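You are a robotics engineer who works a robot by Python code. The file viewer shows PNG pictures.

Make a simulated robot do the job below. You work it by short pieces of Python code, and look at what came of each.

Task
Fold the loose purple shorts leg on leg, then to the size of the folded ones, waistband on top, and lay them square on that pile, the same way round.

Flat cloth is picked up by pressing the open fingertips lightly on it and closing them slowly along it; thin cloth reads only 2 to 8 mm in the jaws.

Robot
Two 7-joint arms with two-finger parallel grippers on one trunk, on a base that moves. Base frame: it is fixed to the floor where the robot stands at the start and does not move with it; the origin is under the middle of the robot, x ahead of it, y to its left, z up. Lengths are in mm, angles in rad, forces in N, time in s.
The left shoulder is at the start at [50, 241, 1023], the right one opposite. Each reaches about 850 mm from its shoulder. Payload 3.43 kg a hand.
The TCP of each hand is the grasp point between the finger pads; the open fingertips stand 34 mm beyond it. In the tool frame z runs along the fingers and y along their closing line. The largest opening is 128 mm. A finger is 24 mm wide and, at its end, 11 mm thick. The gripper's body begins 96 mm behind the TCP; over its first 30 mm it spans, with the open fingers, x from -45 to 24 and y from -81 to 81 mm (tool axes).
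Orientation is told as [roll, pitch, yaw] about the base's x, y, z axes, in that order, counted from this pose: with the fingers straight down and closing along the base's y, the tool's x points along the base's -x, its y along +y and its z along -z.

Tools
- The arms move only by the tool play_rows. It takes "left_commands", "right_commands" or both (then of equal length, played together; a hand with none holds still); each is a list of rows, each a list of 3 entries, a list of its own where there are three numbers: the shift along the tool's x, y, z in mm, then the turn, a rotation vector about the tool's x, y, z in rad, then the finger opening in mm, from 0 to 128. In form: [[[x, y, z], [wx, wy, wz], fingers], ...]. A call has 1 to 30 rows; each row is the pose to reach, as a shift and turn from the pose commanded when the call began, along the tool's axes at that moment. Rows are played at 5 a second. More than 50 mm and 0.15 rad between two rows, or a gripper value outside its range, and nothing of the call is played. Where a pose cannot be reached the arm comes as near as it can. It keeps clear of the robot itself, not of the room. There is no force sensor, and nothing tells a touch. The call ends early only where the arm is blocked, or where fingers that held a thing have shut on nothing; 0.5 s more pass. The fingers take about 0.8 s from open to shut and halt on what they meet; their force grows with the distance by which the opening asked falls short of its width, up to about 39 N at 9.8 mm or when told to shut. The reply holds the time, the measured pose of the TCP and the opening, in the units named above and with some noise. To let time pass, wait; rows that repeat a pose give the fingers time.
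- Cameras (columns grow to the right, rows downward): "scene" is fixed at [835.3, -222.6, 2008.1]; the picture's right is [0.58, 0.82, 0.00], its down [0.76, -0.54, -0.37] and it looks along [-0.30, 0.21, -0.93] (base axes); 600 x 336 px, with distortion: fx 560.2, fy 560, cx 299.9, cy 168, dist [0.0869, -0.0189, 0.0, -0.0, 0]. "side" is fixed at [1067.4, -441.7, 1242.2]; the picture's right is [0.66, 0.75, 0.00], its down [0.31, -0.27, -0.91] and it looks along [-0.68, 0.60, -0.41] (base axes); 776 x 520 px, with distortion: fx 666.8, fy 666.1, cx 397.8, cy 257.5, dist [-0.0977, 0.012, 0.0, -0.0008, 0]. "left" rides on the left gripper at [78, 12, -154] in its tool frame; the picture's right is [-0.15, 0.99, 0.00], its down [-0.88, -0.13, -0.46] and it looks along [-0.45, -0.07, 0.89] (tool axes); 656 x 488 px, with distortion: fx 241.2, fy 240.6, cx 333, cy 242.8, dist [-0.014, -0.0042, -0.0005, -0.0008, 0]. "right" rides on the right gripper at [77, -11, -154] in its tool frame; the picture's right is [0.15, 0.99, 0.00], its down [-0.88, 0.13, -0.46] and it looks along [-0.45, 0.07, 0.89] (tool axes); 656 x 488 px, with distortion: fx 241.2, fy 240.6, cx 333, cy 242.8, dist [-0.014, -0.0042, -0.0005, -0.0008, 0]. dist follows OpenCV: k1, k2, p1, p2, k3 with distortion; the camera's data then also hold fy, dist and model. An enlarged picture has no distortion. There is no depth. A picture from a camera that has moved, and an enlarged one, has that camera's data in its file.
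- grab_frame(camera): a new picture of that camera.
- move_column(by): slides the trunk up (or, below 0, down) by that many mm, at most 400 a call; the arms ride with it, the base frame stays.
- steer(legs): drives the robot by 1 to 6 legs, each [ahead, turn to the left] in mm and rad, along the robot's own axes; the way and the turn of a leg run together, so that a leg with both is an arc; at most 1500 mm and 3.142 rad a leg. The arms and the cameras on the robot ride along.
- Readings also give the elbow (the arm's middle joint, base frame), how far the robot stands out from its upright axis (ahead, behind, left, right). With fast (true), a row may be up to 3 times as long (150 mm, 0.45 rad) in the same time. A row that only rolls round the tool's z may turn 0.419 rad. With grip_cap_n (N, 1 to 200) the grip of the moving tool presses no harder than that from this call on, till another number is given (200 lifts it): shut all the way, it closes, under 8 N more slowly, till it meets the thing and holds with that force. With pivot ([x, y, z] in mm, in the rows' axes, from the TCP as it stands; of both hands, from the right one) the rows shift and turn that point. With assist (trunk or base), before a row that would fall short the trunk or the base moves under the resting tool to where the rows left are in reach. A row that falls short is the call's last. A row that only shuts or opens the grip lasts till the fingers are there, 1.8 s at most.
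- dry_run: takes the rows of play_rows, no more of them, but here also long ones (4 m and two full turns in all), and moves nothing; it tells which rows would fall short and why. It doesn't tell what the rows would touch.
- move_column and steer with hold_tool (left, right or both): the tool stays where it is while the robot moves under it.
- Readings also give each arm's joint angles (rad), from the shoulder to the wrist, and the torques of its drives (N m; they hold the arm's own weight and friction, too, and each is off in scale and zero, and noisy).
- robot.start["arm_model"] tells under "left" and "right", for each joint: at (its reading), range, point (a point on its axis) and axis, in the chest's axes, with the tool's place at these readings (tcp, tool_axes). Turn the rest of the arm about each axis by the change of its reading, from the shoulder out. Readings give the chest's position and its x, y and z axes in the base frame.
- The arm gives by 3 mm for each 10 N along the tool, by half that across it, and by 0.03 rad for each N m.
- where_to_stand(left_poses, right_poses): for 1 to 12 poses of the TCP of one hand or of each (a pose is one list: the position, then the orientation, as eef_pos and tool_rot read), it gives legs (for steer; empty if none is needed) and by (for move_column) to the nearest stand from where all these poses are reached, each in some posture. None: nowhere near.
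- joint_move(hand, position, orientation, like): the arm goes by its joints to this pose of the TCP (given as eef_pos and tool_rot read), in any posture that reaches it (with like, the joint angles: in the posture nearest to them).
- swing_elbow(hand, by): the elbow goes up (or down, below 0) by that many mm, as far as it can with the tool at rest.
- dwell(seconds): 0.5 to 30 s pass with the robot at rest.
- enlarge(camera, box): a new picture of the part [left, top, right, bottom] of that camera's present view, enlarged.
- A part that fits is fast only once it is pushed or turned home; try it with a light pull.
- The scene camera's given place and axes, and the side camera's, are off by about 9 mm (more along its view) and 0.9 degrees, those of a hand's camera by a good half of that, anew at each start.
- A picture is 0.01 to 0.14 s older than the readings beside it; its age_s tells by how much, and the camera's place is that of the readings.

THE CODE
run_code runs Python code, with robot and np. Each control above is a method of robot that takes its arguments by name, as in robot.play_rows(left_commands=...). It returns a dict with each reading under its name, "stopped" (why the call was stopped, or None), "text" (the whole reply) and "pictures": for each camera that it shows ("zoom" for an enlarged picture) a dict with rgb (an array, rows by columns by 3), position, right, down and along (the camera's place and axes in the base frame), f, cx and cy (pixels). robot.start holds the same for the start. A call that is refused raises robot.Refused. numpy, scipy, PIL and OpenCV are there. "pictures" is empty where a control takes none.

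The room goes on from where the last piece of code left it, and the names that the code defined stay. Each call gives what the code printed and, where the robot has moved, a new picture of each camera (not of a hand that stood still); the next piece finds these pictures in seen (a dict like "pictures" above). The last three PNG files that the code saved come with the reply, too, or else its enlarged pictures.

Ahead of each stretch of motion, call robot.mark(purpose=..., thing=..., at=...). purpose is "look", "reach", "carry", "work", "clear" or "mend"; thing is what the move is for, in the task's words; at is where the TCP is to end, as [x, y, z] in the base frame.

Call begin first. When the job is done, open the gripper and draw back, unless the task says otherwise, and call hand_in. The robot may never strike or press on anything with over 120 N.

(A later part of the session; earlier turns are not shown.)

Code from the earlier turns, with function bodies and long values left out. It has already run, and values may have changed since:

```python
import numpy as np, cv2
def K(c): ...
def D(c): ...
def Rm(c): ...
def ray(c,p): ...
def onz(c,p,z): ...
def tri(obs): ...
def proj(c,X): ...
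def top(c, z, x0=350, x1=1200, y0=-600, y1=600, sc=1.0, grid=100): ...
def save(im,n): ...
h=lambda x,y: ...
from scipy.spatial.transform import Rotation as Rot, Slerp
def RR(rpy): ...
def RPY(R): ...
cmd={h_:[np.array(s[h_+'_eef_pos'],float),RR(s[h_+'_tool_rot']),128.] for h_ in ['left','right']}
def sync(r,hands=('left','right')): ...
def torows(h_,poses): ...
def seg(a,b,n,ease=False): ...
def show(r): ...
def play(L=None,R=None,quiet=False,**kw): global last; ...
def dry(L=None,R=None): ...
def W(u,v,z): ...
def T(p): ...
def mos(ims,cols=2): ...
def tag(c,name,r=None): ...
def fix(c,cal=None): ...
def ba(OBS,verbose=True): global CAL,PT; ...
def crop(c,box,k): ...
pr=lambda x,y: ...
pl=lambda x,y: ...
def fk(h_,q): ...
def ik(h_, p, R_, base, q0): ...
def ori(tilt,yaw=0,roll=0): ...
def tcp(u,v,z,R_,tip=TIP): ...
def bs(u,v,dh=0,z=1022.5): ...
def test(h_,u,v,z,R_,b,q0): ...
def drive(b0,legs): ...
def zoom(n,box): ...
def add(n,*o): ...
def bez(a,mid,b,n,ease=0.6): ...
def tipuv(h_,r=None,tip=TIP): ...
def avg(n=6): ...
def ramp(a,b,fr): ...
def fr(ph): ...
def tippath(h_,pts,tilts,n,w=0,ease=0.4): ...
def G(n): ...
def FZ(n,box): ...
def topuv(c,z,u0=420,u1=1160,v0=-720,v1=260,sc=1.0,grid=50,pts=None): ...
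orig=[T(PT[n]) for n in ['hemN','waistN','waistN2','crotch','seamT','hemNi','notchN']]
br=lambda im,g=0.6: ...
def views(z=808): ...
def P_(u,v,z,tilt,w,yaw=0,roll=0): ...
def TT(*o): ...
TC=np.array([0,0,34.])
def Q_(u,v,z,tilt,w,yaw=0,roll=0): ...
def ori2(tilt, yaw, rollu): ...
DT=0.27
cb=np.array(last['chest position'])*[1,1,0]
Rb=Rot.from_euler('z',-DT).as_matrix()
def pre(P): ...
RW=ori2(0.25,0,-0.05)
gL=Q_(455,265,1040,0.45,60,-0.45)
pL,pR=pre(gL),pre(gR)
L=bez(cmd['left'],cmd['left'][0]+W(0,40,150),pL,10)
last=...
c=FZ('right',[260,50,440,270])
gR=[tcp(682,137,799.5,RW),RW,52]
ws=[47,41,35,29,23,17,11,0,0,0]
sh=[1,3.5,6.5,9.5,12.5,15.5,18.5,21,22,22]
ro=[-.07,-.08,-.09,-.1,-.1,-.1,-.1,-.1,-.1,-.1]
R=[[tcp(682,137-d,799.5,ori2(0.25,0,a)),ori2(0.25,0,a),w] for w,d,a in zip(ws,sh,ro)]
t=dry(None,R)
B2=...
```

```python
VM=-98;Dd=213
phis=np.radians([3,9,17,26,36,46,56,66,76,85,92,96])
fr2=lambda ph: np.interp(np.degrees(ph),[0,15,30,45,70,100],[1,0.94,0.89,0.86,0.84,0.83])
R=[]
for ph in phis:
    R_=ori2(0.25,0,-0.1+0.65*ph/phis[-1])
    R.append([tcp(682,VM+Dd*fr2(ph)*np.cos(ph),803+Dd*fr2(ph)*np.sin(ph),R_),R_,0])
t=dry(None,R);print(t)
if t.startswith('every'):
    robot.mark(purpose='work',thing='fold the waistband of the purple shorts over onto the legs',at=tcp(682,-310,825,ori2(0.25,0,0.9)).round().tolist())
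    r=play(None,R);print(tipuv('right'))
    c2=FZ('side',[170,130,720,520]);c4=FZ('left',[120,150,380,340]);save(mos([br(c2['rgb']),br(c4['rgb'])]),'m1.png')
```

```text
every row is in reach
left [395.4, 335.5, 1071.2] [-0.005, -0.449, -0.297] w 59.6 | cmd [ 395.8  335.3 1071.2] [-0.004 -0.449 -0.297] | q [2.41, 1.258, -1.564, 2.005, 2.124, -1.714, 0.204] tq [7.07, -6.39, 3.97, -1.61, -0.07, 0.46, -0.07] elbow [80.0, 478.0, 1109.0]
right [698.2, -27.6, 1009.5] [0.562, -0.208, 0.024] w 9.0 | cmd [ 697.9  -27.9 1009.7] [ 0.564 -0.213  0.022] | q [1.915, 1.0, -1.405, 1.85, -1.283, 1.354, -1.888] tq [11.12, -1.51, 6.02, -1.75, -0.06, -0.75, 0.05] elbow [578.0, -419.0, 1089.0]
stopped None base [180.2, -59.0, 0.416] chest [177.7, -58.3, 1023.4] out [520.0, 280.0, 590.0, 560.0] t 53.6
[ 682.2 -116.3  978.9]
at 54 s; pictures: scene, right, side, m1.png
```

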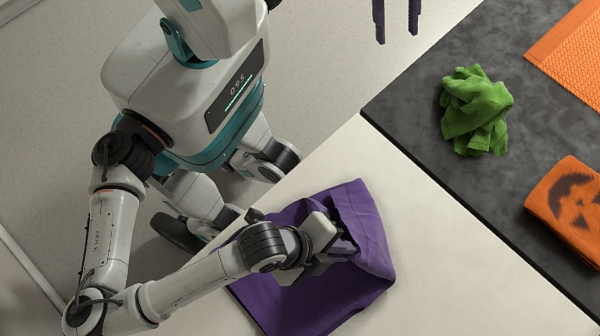

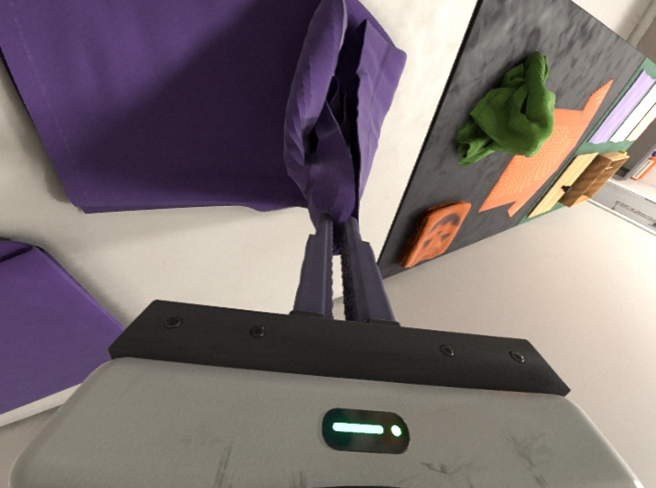

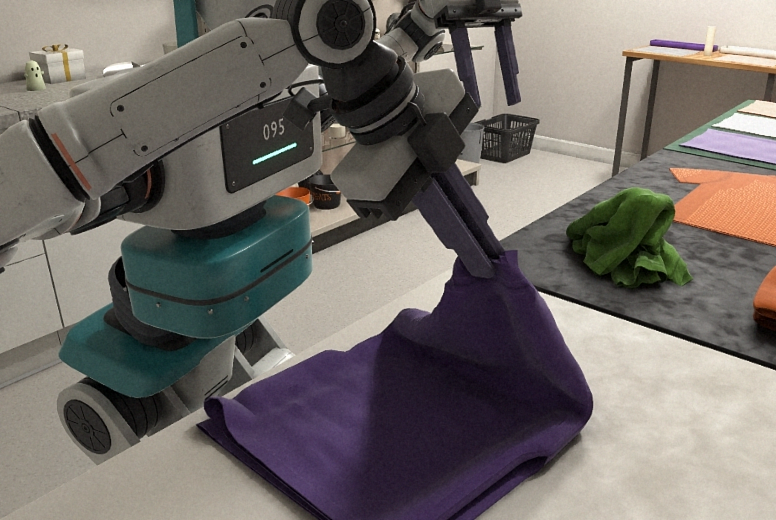

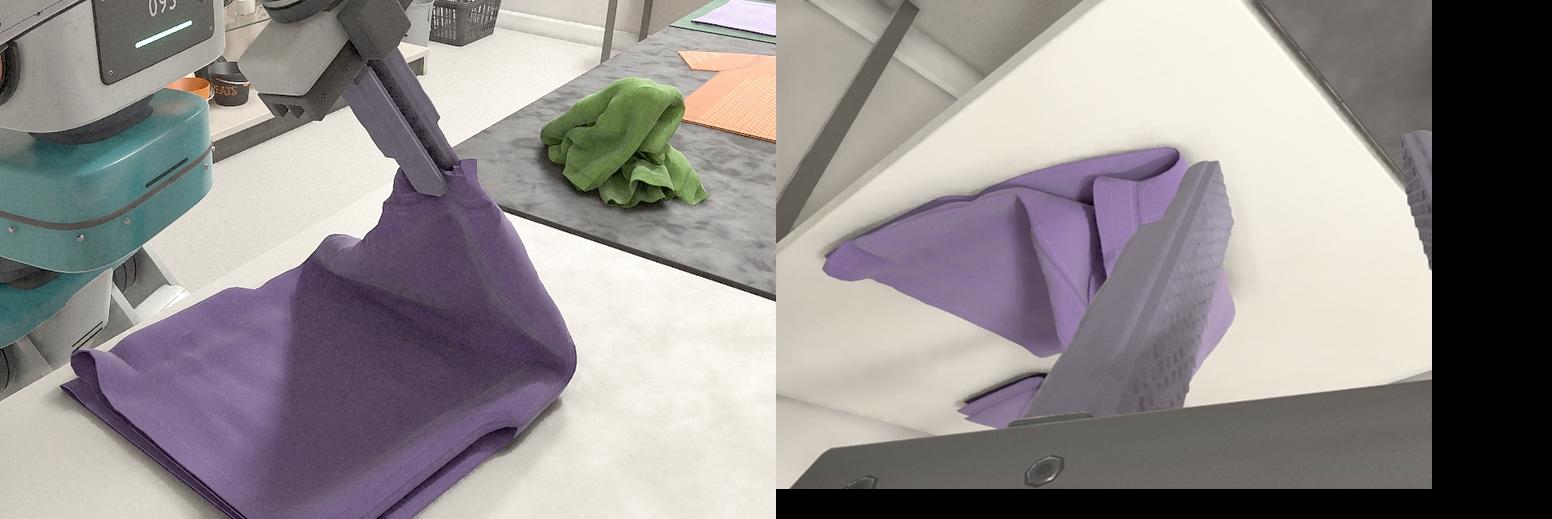

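```python
c1=FZ('scene',[270,165,430,320]);c3=FZ('right',[220,0,460,260]);c2=FZ('side',[370,220,620,480]);c4=FZ('left',[190,190,330,300])
save(mos([br(cv2.resize(c1['rgb'],None,fx=1.3,fy=1.3)),br(c3['rgb'],0.5),br(c2['rgb']),br(c4['rgb'])]),'m1.png')
save(topuv(c1,810,430,870,-300,130,2,pts=orig),'t1.png')
```

```text
at 54 s; pictures: m1.png, t1.png
```

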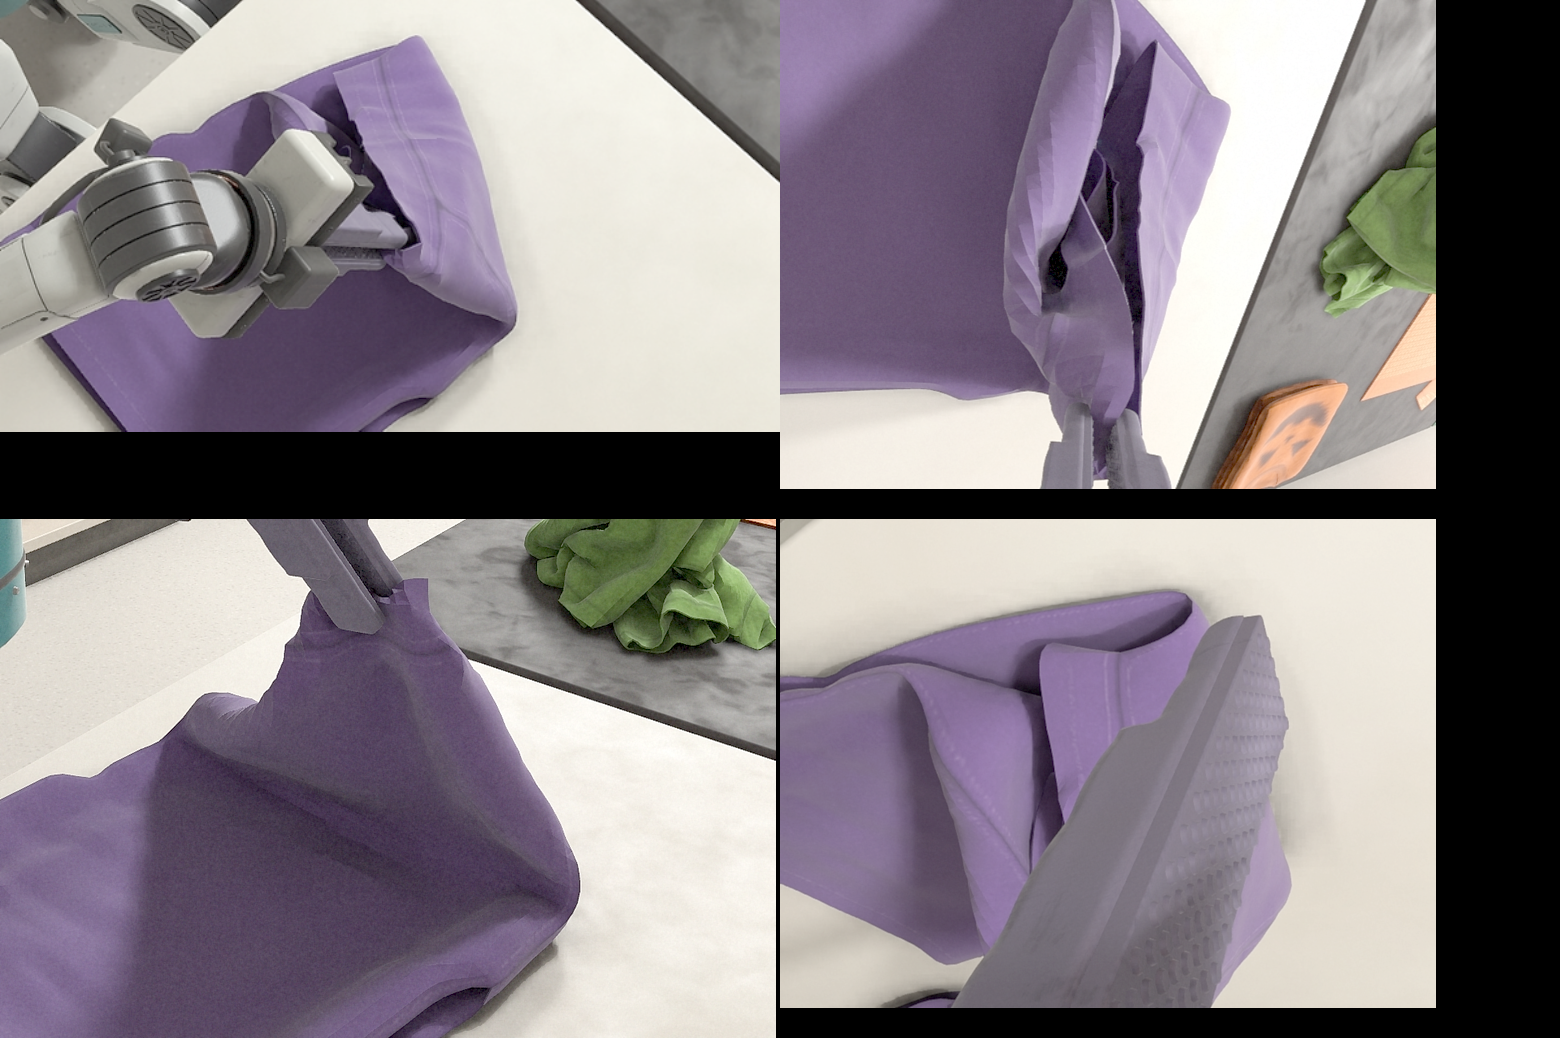

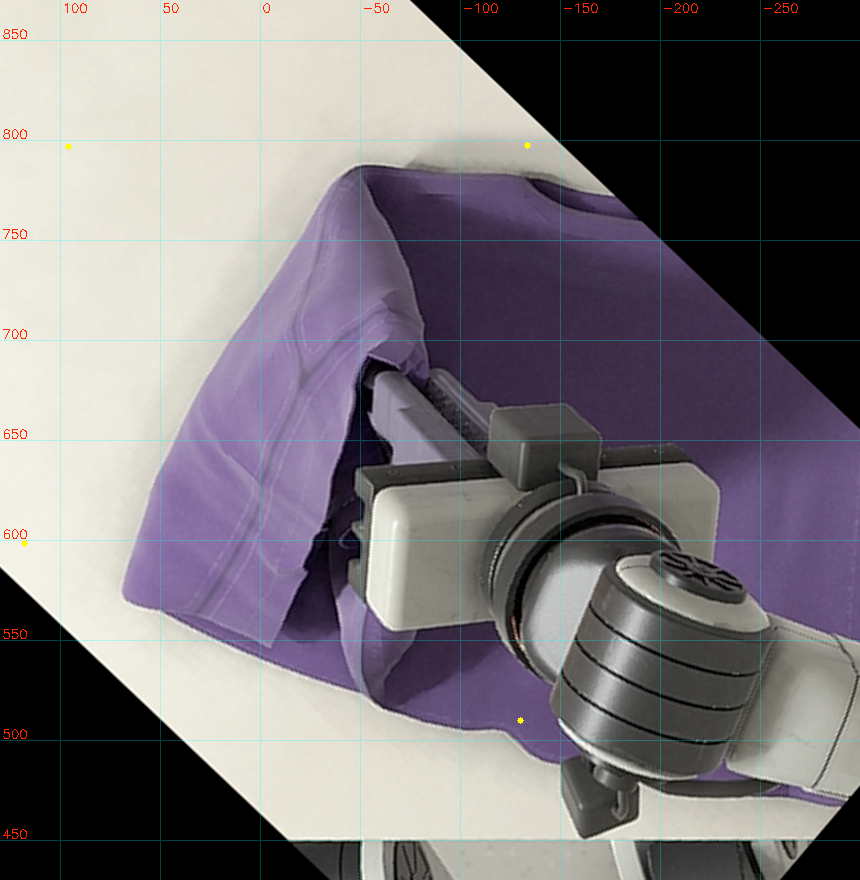

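```python
k=lambda x,y:(x/1.3,y/1.3)
print('N corner',TT((c1,k(333,72)),(c3,(1156-780,42)),(c4,(1043-780,648-519))))
print('N near fold',TT((c1,k(418,38)),(c3,(1228-780,105)),(c4,(1190-780,598-519))))
print('F bulge',TT((c1,k(265,92)),(c4,(905-780,675-519))))
print('kink',TT((c1,k(515,318)),(c2,(579,885-519))))
print('crotch',TT((c1,k(432,400)),(c2,(490,992-519))))
print('tip',tipuv('right'),last['right_width'],last['clock'])
d1=FZ('scene',[315,170,405,270]);d2=FZ('right',[265,0,425,215]);d3=FZ('side',[380,235,560,380])
save(br(cv2.resize(d1['rgb'],None,fx=2,fy=2,interpolation=cv2.INTER_CUBIC)),'z1.png');save(br(cv2.resize(d2['rgb'],None,fx=2,fy=2,interpolation=cv2.INTER_CUBIC),0.45),'z2.png');save(br(d3['rgb'],0.5),'z3.png')
```

```text
N corner (array([549.7,  -4.6, 817.7]), [2.6, 1.5, 1.3])
N near fold (array([573.2,  69.6, 811.4]), [3.2, 2.9, 1.3])
F bulge (array([521.6, -61.2, 824.6]), [2.8, 2.8])
kink (array([784. , -47.2, 823.9]), [0.2, 0.2])
crotch (array([ 781.8, -134.6,  811.2]), [0.7, 0.7])
tip [ 682.2 -116.3  978.9] 9.0 53.6
at 54 s; pictures: z1.png, z2.png, z3.png
```

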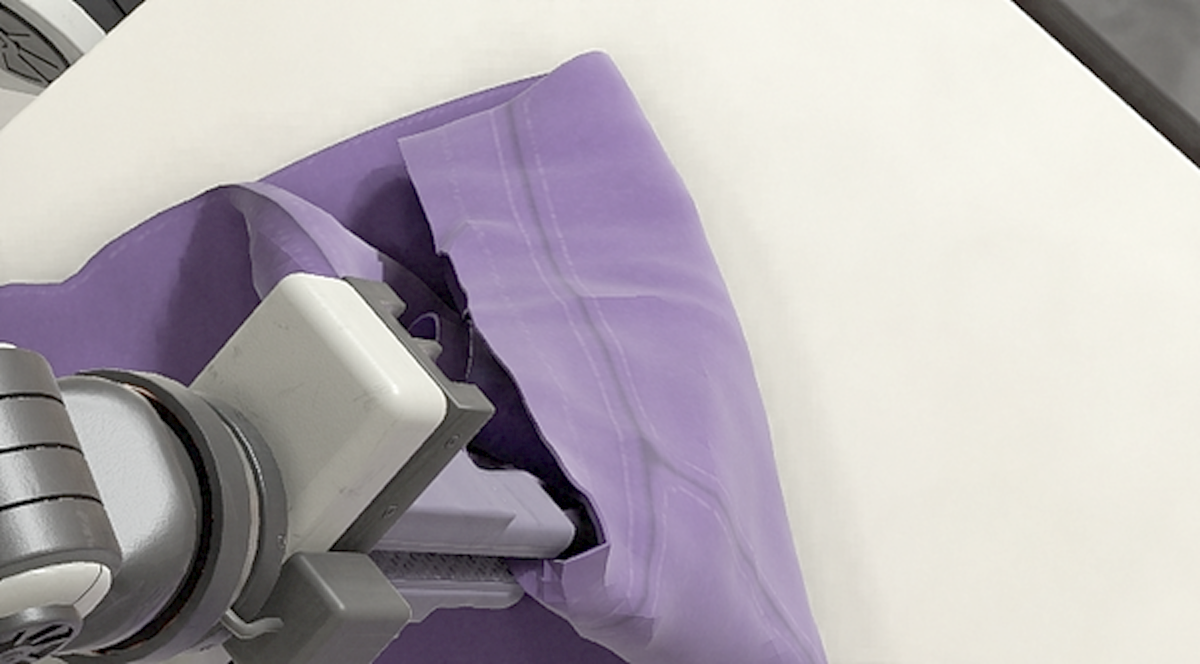

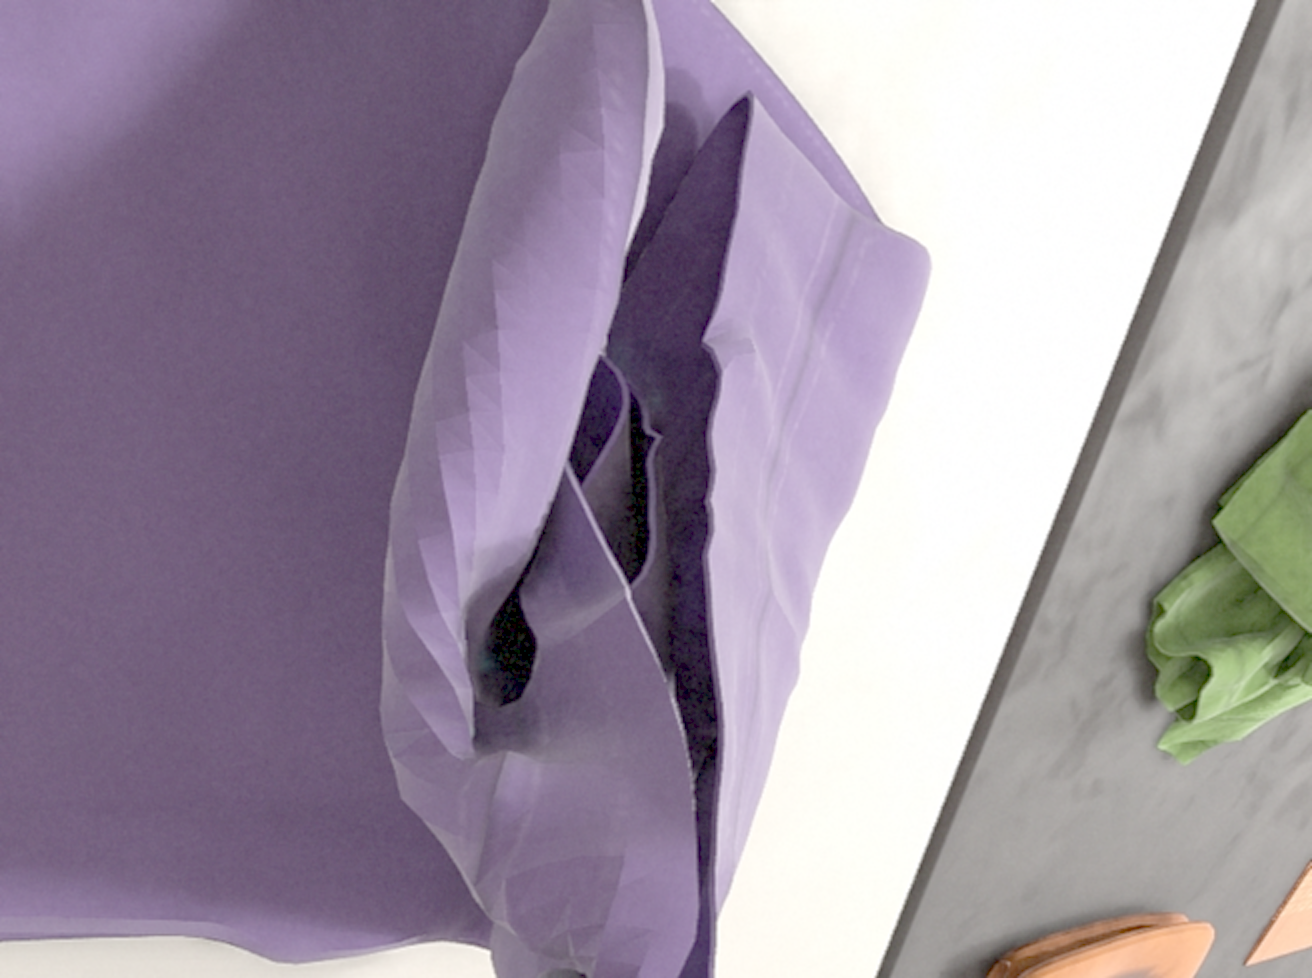

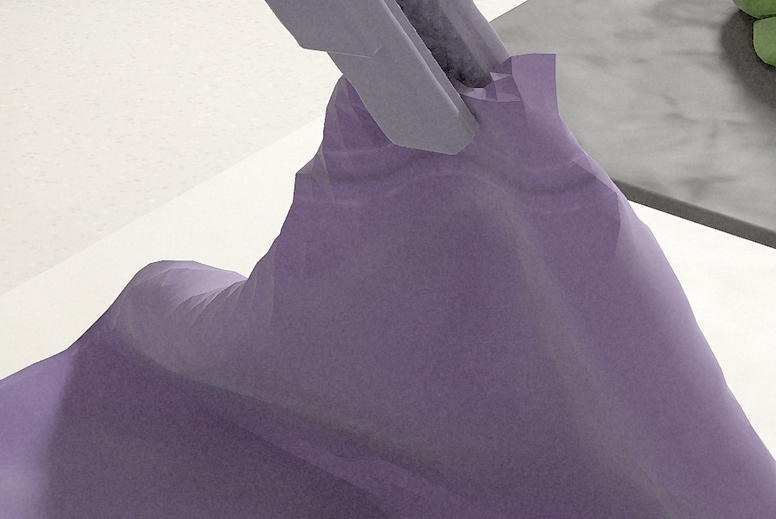

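```python
qL=np.array(last['left_joint angles']);qR=np.array(last['right_joint angles'])
for dh in [-0.32,-0.42]:
    b=bs(167,-85,dh);print('---',dh)
    q=test('left',568,3,803,ori(0.1,-0.4,-0.12),b,qL)
    q=test('left',610,-90,950,ori(0.1,-0.3,-0.2),b,q)
    q=test('left',780,-220,970,ori(0.2,-0.2,-0.3),b,q)
    for ro in (0,0.2): test('left',610,-320,825,ori(0.15,0,ro),b,q)
    q=test('right',682,-116,979,ori2(0.25,0,0.55),b,qR)
    q=test('right',682,-310,825,ori2(0.25,0,0.85),b,q)
    q=test('right',720,-240,812,ori2(0.25,0,0),b,q)
print('edge pts',TT((d1,h(437,252)),(d2,h(706,343))),TT((d1,h(400,138)),(d2,h(750,95))))
print('seam near',TT((d1,h(512,103)),(d2,h(850,208))))
```

```text
--- -0.32
left 568 3 803 err 0.0 [ 2.01  1.09 -1.88  2.27  1.75 -1.35  1.06] elbow [ 514.  334. 1086.]
left 610 -90 950 err 0.0 [ 2.16  0.75 -1.69  1.81  2.06 -1.52  1.08] elbow [ 543.  252. 1154.]
left 780 -220 970 err 0.1 [ 2.    0.23 -1.71  0.85  2.   -1.47  0.72] elbow [ 573.   90. 1146.]
left 610 -320 825 err 0.0 [ 1.95 -0.15 -1.89  1.11  1.93 -1.41  1.51] elbow [ 539.  -24. 1129.]
left 610 -320 825 err 0.1 [ 1.83 -0.37 -1.81  0.73  1.79 -1.71  1.39] elbow [ 509.  -82. 1090.]
right 682 -116 979 err 0.1 [ 1.84  0.13 -1.37  1.2  -1.21  1.31 -2.27] elbow [ 414. -444. 1109.]
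right 682 -310 825 err 0.0 [ 1.35  0.61 -1.25  1.23 -1.05  1.21 -2.87] elbow [ 333. -566.  970.]
right 720 -240 812 err 0.0 [ 1.72  0.07 -1.63  1.13 -1.58  1.41 -2.39] elbow [ 430. -428. 1068.]
--- -0.42
left 568 3 803 err 0.0 [ 2.05  1.26 -1.89  2.35  1.73 -1.41  1.09] elbow [ 524.  336. 1069.]
left 610 -90 950 err 0.0 [ 2.2   0.89 -1.71  1.9   2.05 -1.55  1.14] elbow [ 561.  253. 1144.]
left 780 -220 970 err 0.1 [ 2.03  0.42 -1.73  1.04  1.97 -1.45  0.82] elbow [ 595.  107. 1148.]
left 610 -320 825 err 0.0 [ 1.96 -0.01 -1.9   1.26  1.9  -1.41  1.6 ] elbow [ 566.  -23. 1135.]
left 610 -320 825 err 0.0 [ 1.91 -0.21 -1.93  0.94  1.93 -1.63  1.49] elbow [ 536.  -78. 1116.]
right 682 -116 979 err 0.1 [ 1.84 -0.02 -1.36  1.05 -1.19  1.33 -2.36] elbow [ 396. -423. 1110.]
right 682 -310 825 err 0.0 [ 1.37  0.43 -1.25  1.07 -1.07  1.27 -2.93] elbow [ 330. -543.  970.]
right 720 -240 812 err 0.0 [ 1.72 -0.1  -1.63  0.96 -1.56  1.39 -2.49] elbow [ 412. -403. 1066.]
edge pts (array([594.8, -39.7, 868.8]), [0.3, 0.3]) (array([550.3,  -8.3, 824.7]), [0.4, 0.4])
seam near (array([567.5,  27.2, 828. ]), [0.3, 0.3])
at 54 s; pictures: none, as the robot has not moved
```

```python
RN=ori(0.1,-0.5,-0.12)
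robot.mark(purpose='mend',thing='dropped waistband corner of the lower half of the purple shorts',at=tcp(571,-5,803,RN).round().tolist())
r=robot.steer(legs=[[0,-0.66]],hold_tool='right');last=r;sync(r);show(r);print(tipuv('left'),tipuv('right'),T(r['chest position']))
```

```text
left [590.4, 119.9, 1070.9] [-0.003, -0.45, -0.958] w 59.6 | cmd [ 590.4  119.9 1070.9] [-0.003 -0.45  -0.958] | q [2.396, 1.258, -1.545, 2.005, 2.124, -1.719, 0.204] tq [7.07, -5.66, 4.03, -1.57, 0.01, 0.46, -0.13] elbow [430.0, 425.0, 1107.0]
right [697.4, -26.8, 1009.5] [0.564, -0.211, 0.019] w 9.0 | cmd [ 697.4  -26.8 1009.5] [ 0.564 -0.211  0.019] | q [1.845, 0.009, -1.365, 1.075, -1.194, 1.325, -2.34] tq [15.41, 1.84, 5.45, -1.31, 0.3, -0.82, 0.08] elbow [460.0, -360.0, 1110.0]
stopped None base [178.8, -58.0, -0.243] chest [177.6, -58.1, 1022.4] out [540.0, 280.0, 590.0, 290.0] t 60.2
[ 603.5   23.7 1035.1] [ 681.7 -115.4  978.9] [ 166.5013641   -84.82137557 1022.4       ]
at 61 s; pictures: scene, left, side
```

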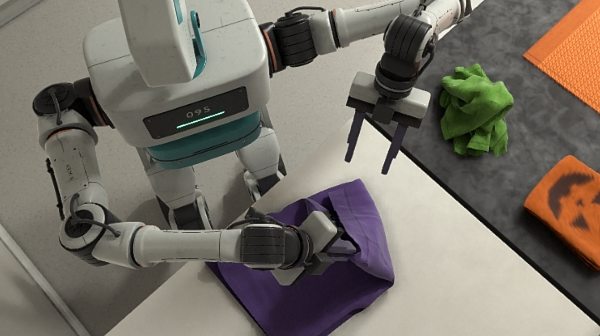

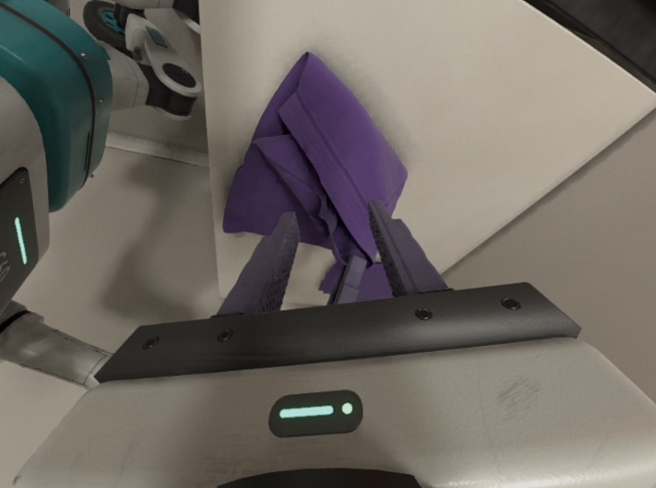

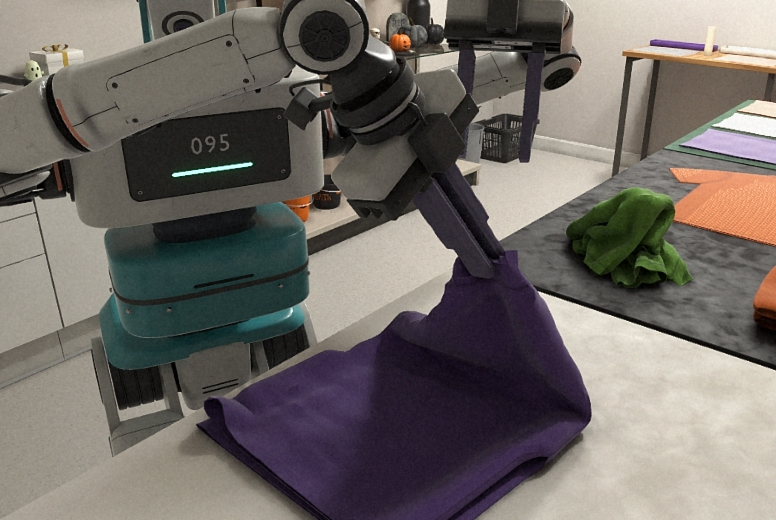

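```python
e1=FZ('left',[215,40,425,290]);e2=FZ('scene',[315,170,405,270])
save(br(cv2.resize(e1['rgb'],None,fx=2,fy=2,interpolation=cv2.INTER_CUBIC),0.5),'z1.png');save(br(cv2.resize(e2['rgb'],None,fx=2,fy=2,interpolation=cv2.INTER_CUBIC)),'z2.png')
print(proj(e1,[W(550,-8,825),W(595,-40,869),W(682,-116,979),W(560,-25,805),W(582,15,805)])*2)
print(last['clock'],last['right_width'])
```

```text
[[487.03885336 280.65402297]
 [588.49631146 458.69923067]
 [761.11864496 845.41986509]
 [510.70192846 308.00472267]
 [589.24453596 218.88237196]]
60.2 9.0
at 61 s; pictures: z1.png, z2.png
```

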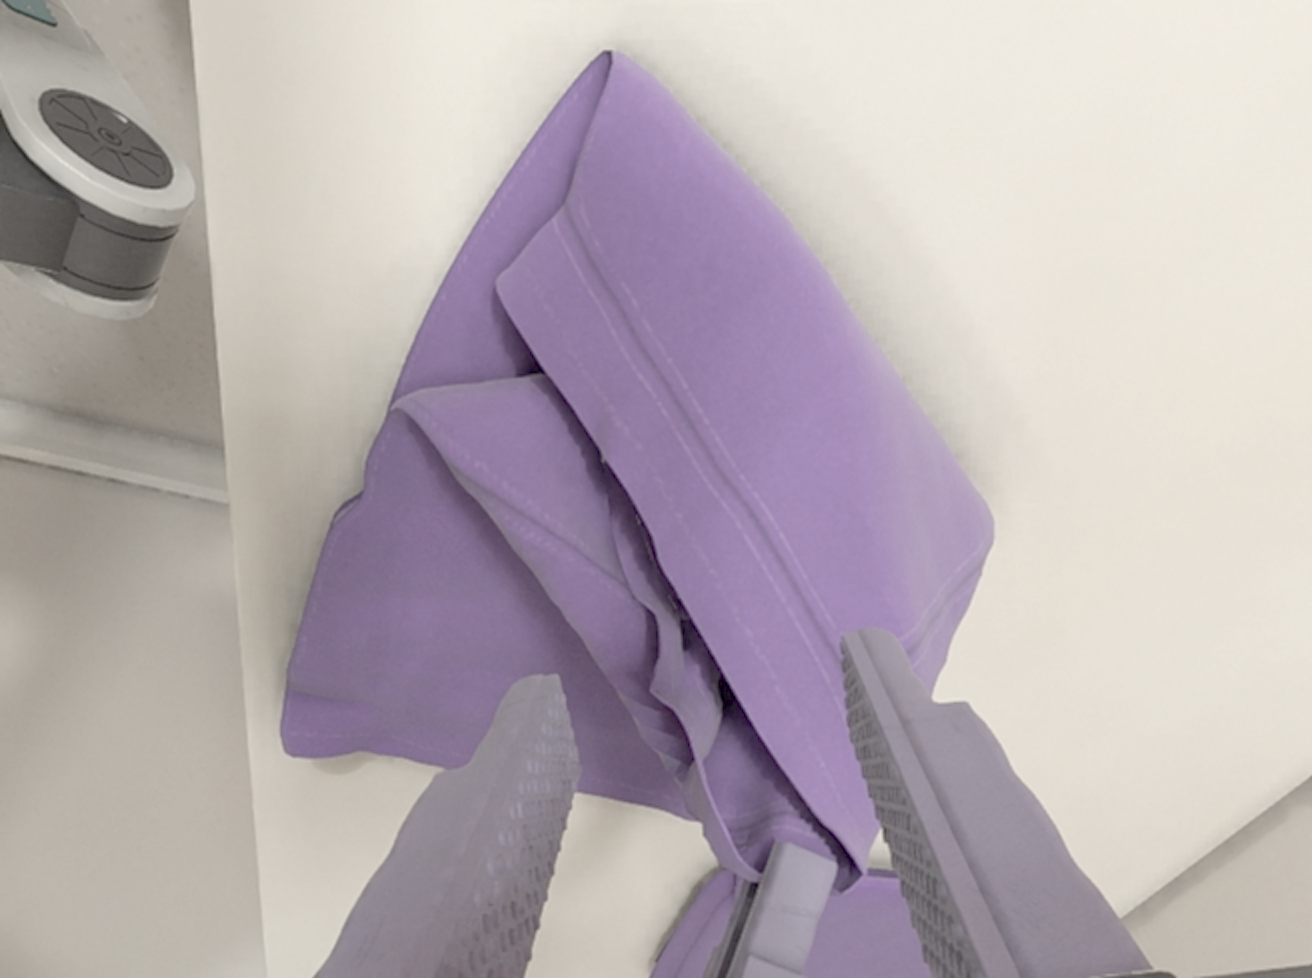

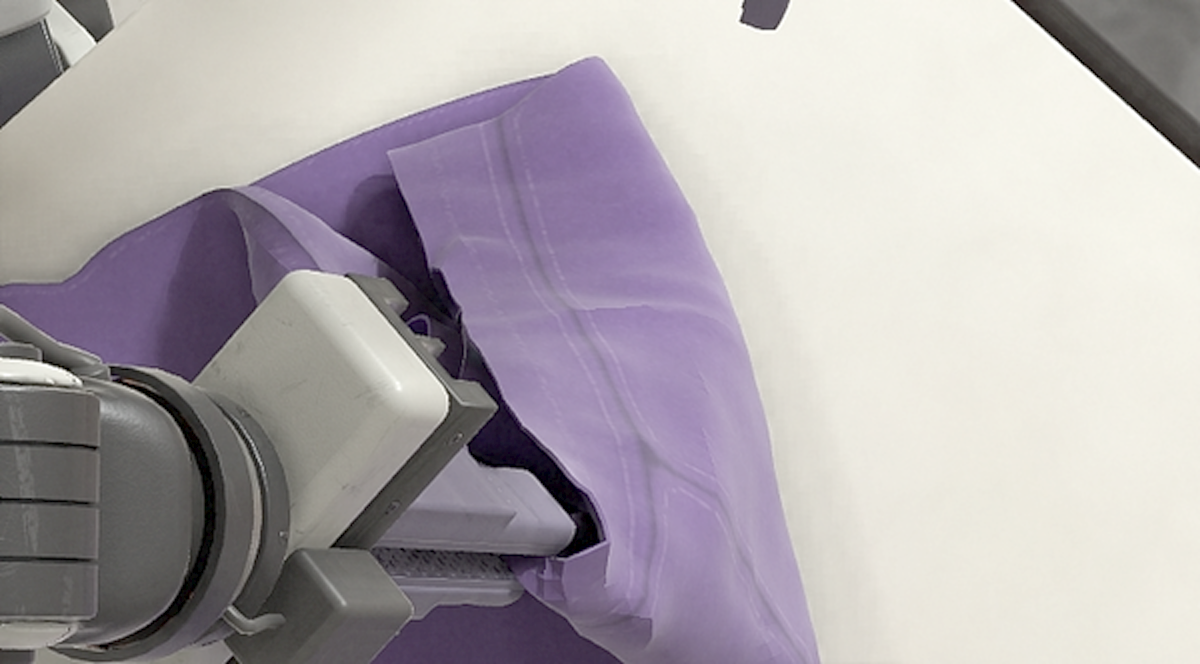

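```python
print('Nc',TT((e1,h(497,285)),(e2,h(388,153))))
print('seam',TT((e1,h(560,211)),(e2,h(497,120))))
print('edge',TT((e1,h(605,460)),(e2,h(428,266))))
print('fold',TT((e1,h(610,52)),(e2,h(597,58))))
print('bulge',TT((e1,h(400,402)),(e2,h(228,189))))
for p in [(440,388),(500,378),(545,374)]: print(p,[T(onz(e1,h(*p),z)).round(0) for z in (805,820,835)])
for p in [(270,190),(320,222),(370,255)]: print(p,[T(onz(e2,h(*p),z)).round(0) for z in (805,820,850)])
```

```text
Nc (array([551.5, -12.4, 817.7]), [2.1, 2.1])
seam (array([569. ,  21. , 823.2]), [1.4, 1.4])
edge (array([598.3, -42.7, 864.7]), [3.4, 3.4])
fold (array([575. ,  66. , 811.5]), [1.9, 1.9])
bulge (array([523.6, -63.2, 826.6]), [0.2, 0.2])
(440, 388) [array([537., -66., 805.]), array([538., -57., 820.]), array([539., -48., 835.])]
(500, 378) [array([560., -54., 805.]), array([560., -46., 820.]), array([560., -37., 835.])]
(545, 374) [array([578., -47., 805.]), array([577., -39., 820.]), array([576., -31., 835.])]
(270, 190) [array([529., -48., 805.]), array([532., -52., 820.]), array([538., -59., 850.])]
(320, 222) [array([549., -43., 805.]), array([552., -47., 820.]), array([558., -55., 850.])]
(370, 255) [array([569., -39., 805.]), array([571., -43., 820.]), array([577., -51., 850.])]
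at 61 s; pictures: none, as the robot has not moved
```

```python
gL=Q_(566,-6,806,0,44,-0.55,-0.12)
L=bez(cmd['left'],gL[0]+W(0,8,110),gL,9)
t=dry(L,None);print(t)
if t.startswith('every'):
    r=play(L,None);print(tipuv('left',tip=TC))
    B1=zoom('left',[230,110,440,290]);c1=FZ('scene',[315,165,405,245]);save(mos([br(B1['rgb'],0.5),br(c1['rgb'])]),'m1.png')
```

```text
every row is in reach
left [561.8, 84.8, 841.6] [-0.11, -0.005, -0.396] w 43.7 | cmd [561.7  85.2 839.8] [-0.12   0.    -0.395] | q [2.012, 1.14, -1.864, 2.262, 1.841, -1.45, 0.935] tq [6.81, -2.89, 2.99, 0.8, 0.47, 0.14, -0.07] elbow [482.0, 396.0, 1081.0]
right [697.2, -26.8, 1009.5] [0.564, -0.211, 0.019] w 9.0 | cmd [ 697.4  -26.8 1009.5] [ 0.564 -0.211  0.019] | q [1.845, 0.009, -1.365, 1.079, -1.194, 1.323, -2.339] tq [15.02, 2.33, 5.71, -1.23, 0.31, -0.8, 0.02] elbow [460.0, -360.0, 1111.0]
stopped None base [178.8, -58.0, -0.243] chest [177.4, -58.2, 1023.1] out [540.0, 280.0, 580.0, 290.0] t 63.0
[566.3  -6.2 807.8]
at 63 s; pictures: scene, left, side, m1.png
```

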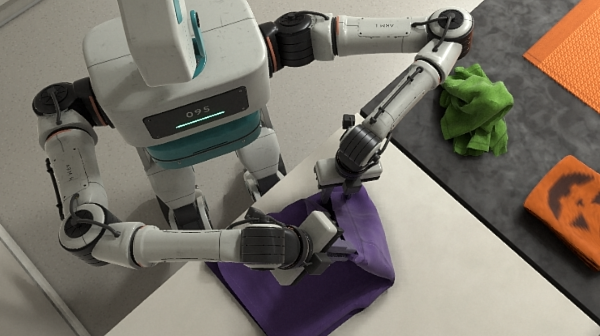

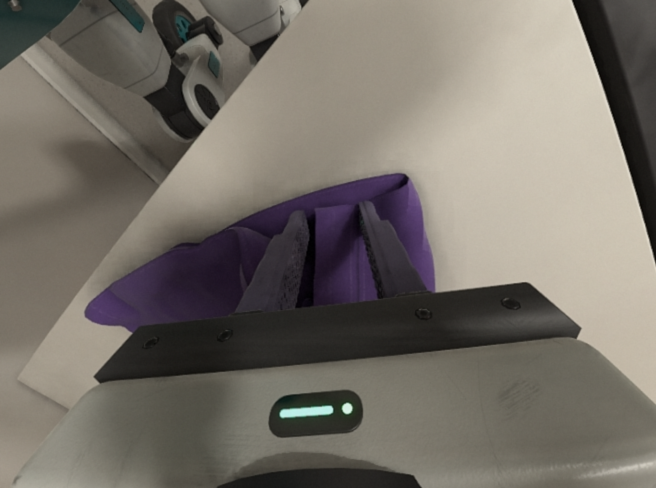

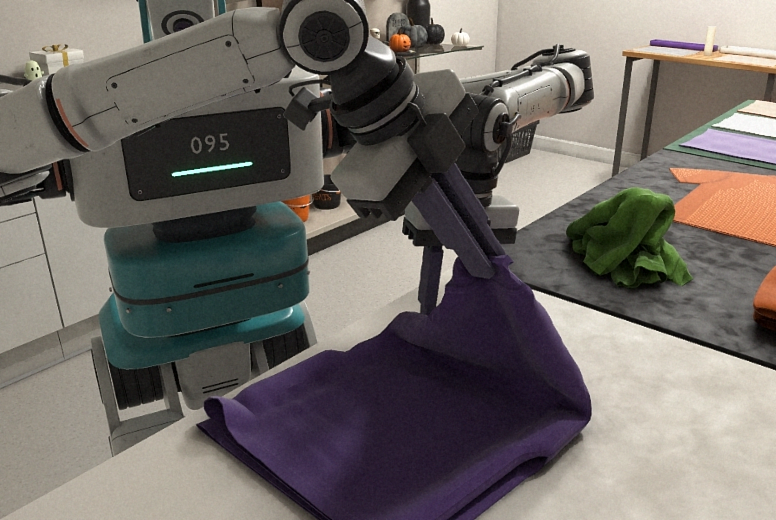

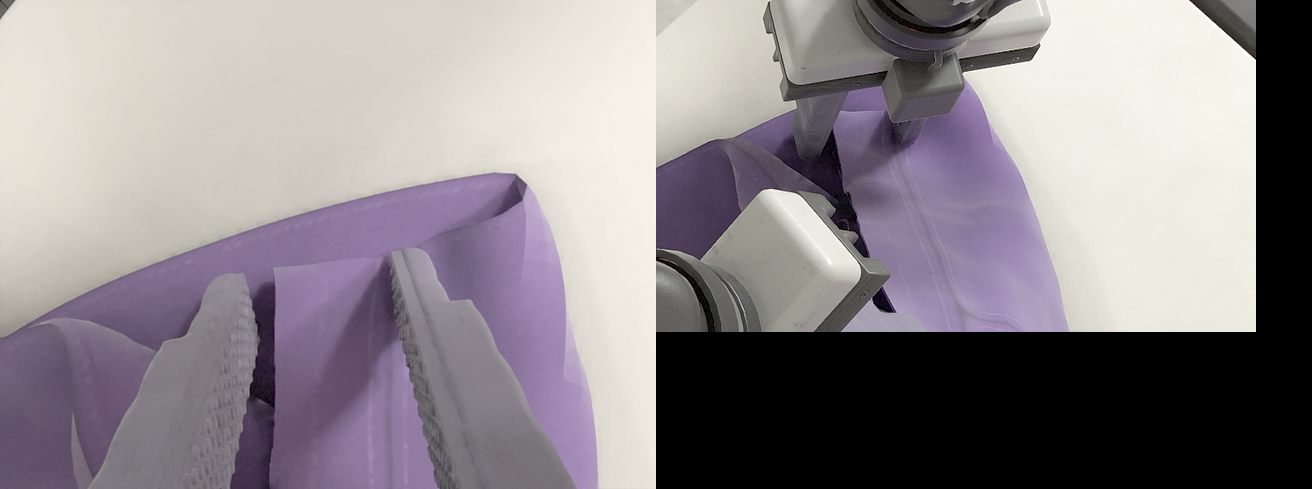

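```python
ws=[39,33,27,21,15,9,0,0,0];sh=[1,3.5,6.5,9.5,12.5,15.5,18.5,19.5,19.5]
L=[Q_(566+0.523*d,-6+0.853*d,806-0.11*d,0,w,-0.55,-0.12) for w,d in zip(ws,sh)]
L+=[Q_(577,8,812,0,0,-0.55,-0.12),Q_(578,0,830,0,0,-0.52,-0.12),Q_(580,-12,850,0,0,-0.5,-0.12)]
r=play(L,None);print(tipuv('left',tip=TC))
B1=zoom('left',[200,80,470,300]);c1=FZ('scene',[305,160,415,260]);save(mos([br(B1['rgb'],0.5),br(c1['rgb'])]),'m1.png')
```

```text
left [576.0, 81.5, 884.3] [-0.122, 0.0, -0.347] w 2.8 | cmd [576.3  81.5 883.8] [-0.12   0.    -0.345] | q [2.1, 1.105, -1.829, 2.168, 1.957, -1.524, 0.939] tq [9.27, -3.61, 5.37, -0.93, 0.23, 0.18, -0.06] elbow [483.0, 390.0, 1097.0]
right [697.4, -26.7, 1009.8] [0.564, -0.211, 0.019] w 9.0 | cmd [ 697.4  -26.8 1009.5] [ 0.564 -0.211  0.019] | q [1.847, 0.009, -1.365, 1.077, -1.194, 1.323, -2.339] tq [14.89, 2.46, 5.5, -0.87, 0.37, -0.78, 0.01] elbow [460.0, -360.0, 1111.0]
stopped None base [178.8, -58.0, -0.243] chest [177.6, -58.0, 1022.4] out [540.0, 280.0, 570.0, 290.0] t 66.5
[579.7 -12.  850.6]
at 67 s; pictures: scene, left, side, m1.png
```

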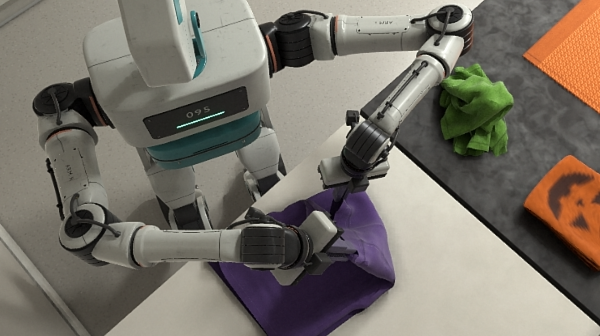

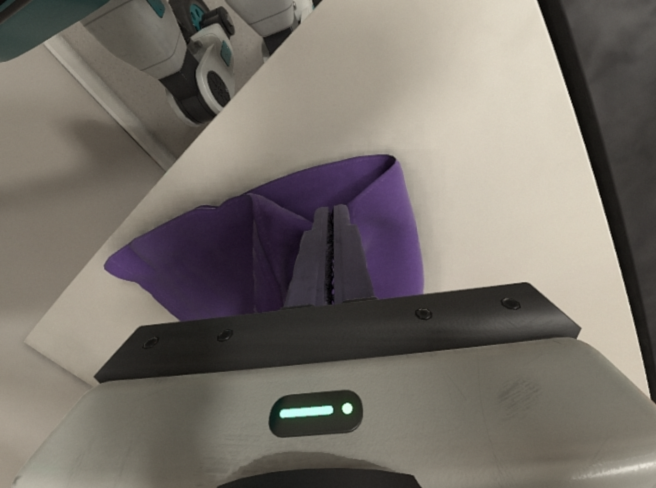

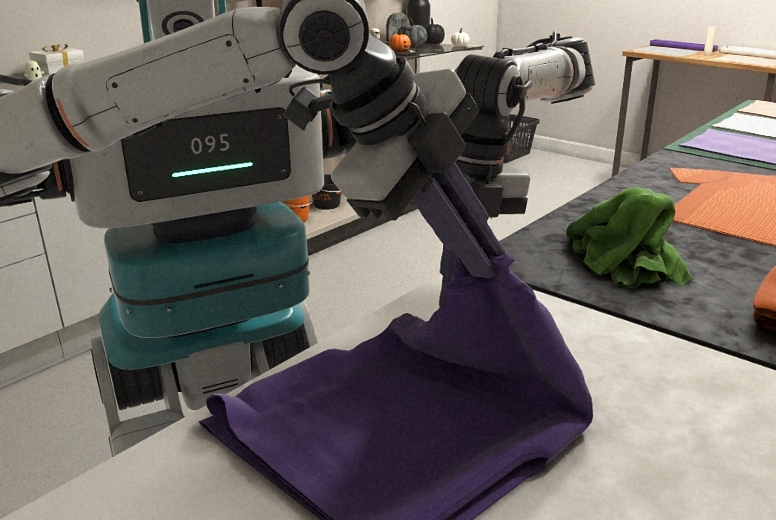

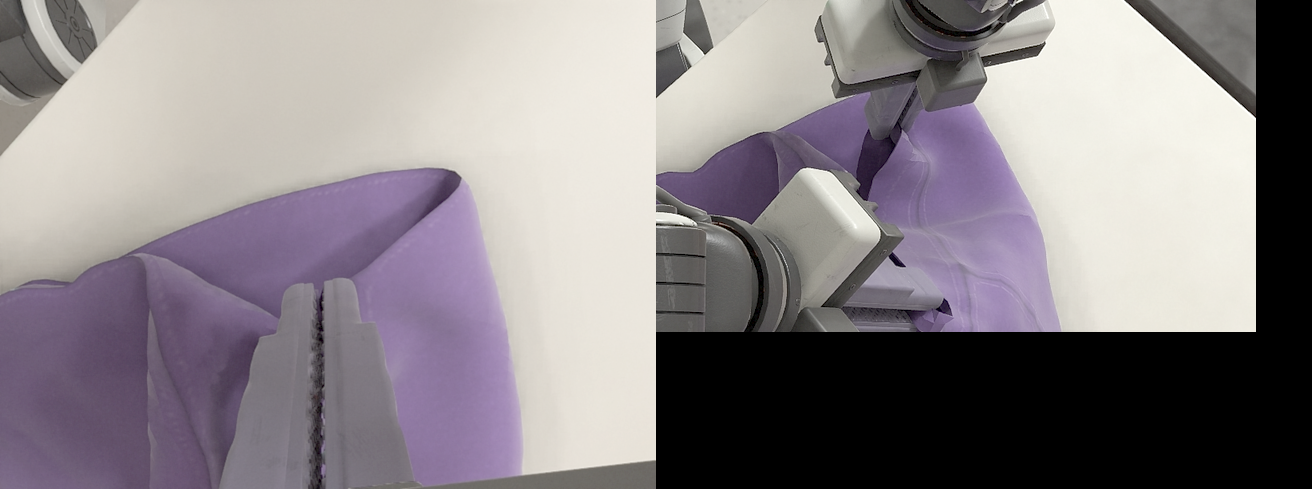

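```python
def bz(p0,p1,p2,n,ease=0.4):
    out=[]
    for i in range(1,n+1):
        t=i/n;t=(1-ease)*t+ease*(3*t*t-2*t**3)
        out.append((t,(1-t)**2*np.array(p0,float)+2*t*(1-t)*np.array(p1,float)+t*t*np.array(p2,float)))
    return out
R=[];L=[]
for t,p in bz((682,-115.4,979),(682,-200,915),(680,-285,832),11):
    R_=ori2(0.25,0,0.55+0.3*t);R.append([tcp(*p,R_),R_,0])
for t,p in bz((580,-12,850),(595,-65,925),(615,-140,945),11):
    L.append(Q_(*p,0.1*t,0,-0.5+0.25*t,-0.12))
t=dry(L,R);print(t)
if t.startswith('every'):
    robot.mark(purpose='work',thing='fold the waistband of the purple shorts over onto the legs',at=R[-1][0].round().tolist())
    r=play(L,R);print(tipuv('left',tip=TC),tipuv('right'))
    c1=FZ('scene',[200,190,400,336]);c2=FZ('side',[190,280,600,520]);c3=FZ('right',[200,0,560,270]);c4=FZ('left',[130,110,470,330])
    save(mos([br(cv2.resize(c1['rgb'],None,fx=1.29,fy=1.29)),br(c2['rgb']),br(c3['rgb'],0.5),br(c4['rgb'],0.5)]),'m1.png')
```

```text
every row is in reach
left [626.1, -39.1, 979.3] [-0.124, -0.103, -0.096] w 2.8 | cmd [626.3 -39.  978.6] [-0.12  -0.1   -0.095] | q [2.201, 0.656, -1.742, 1.803, 2.04, -1.525, 1.274] tq [11.88, -0.93, 5.3, -1.58, -0.11, 0.33, -0.04] elbow [531.0, 281.0, 1171.0]
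right [723.3, -202.9, 855.6] [0.868, -0.166, -0.035] w 9.0 | cmd [ 723.2 -202.8  855.7] [ 0.866 -0.164 -0.035] | q [1.368, 0.454, -1.253, 1.175, -1.087, 1.216, -2.841] tq [16.36, 0.55, 5.52, 1.66, 0.67, -0.51, 0.04] elbow [413.0, -488.0, 971.0]
stopped None base [178.8, -58.0, -0.243] chest [177.6, -58.1, 1022.1] out [630.0, 280.0, 480.0, 430.0] t 69.4
[ 614.9 -140.2  945.7] [ 680.1 -285.1  831.9]
at 70 s; pictures: scene, right, left, side, m1.png
```

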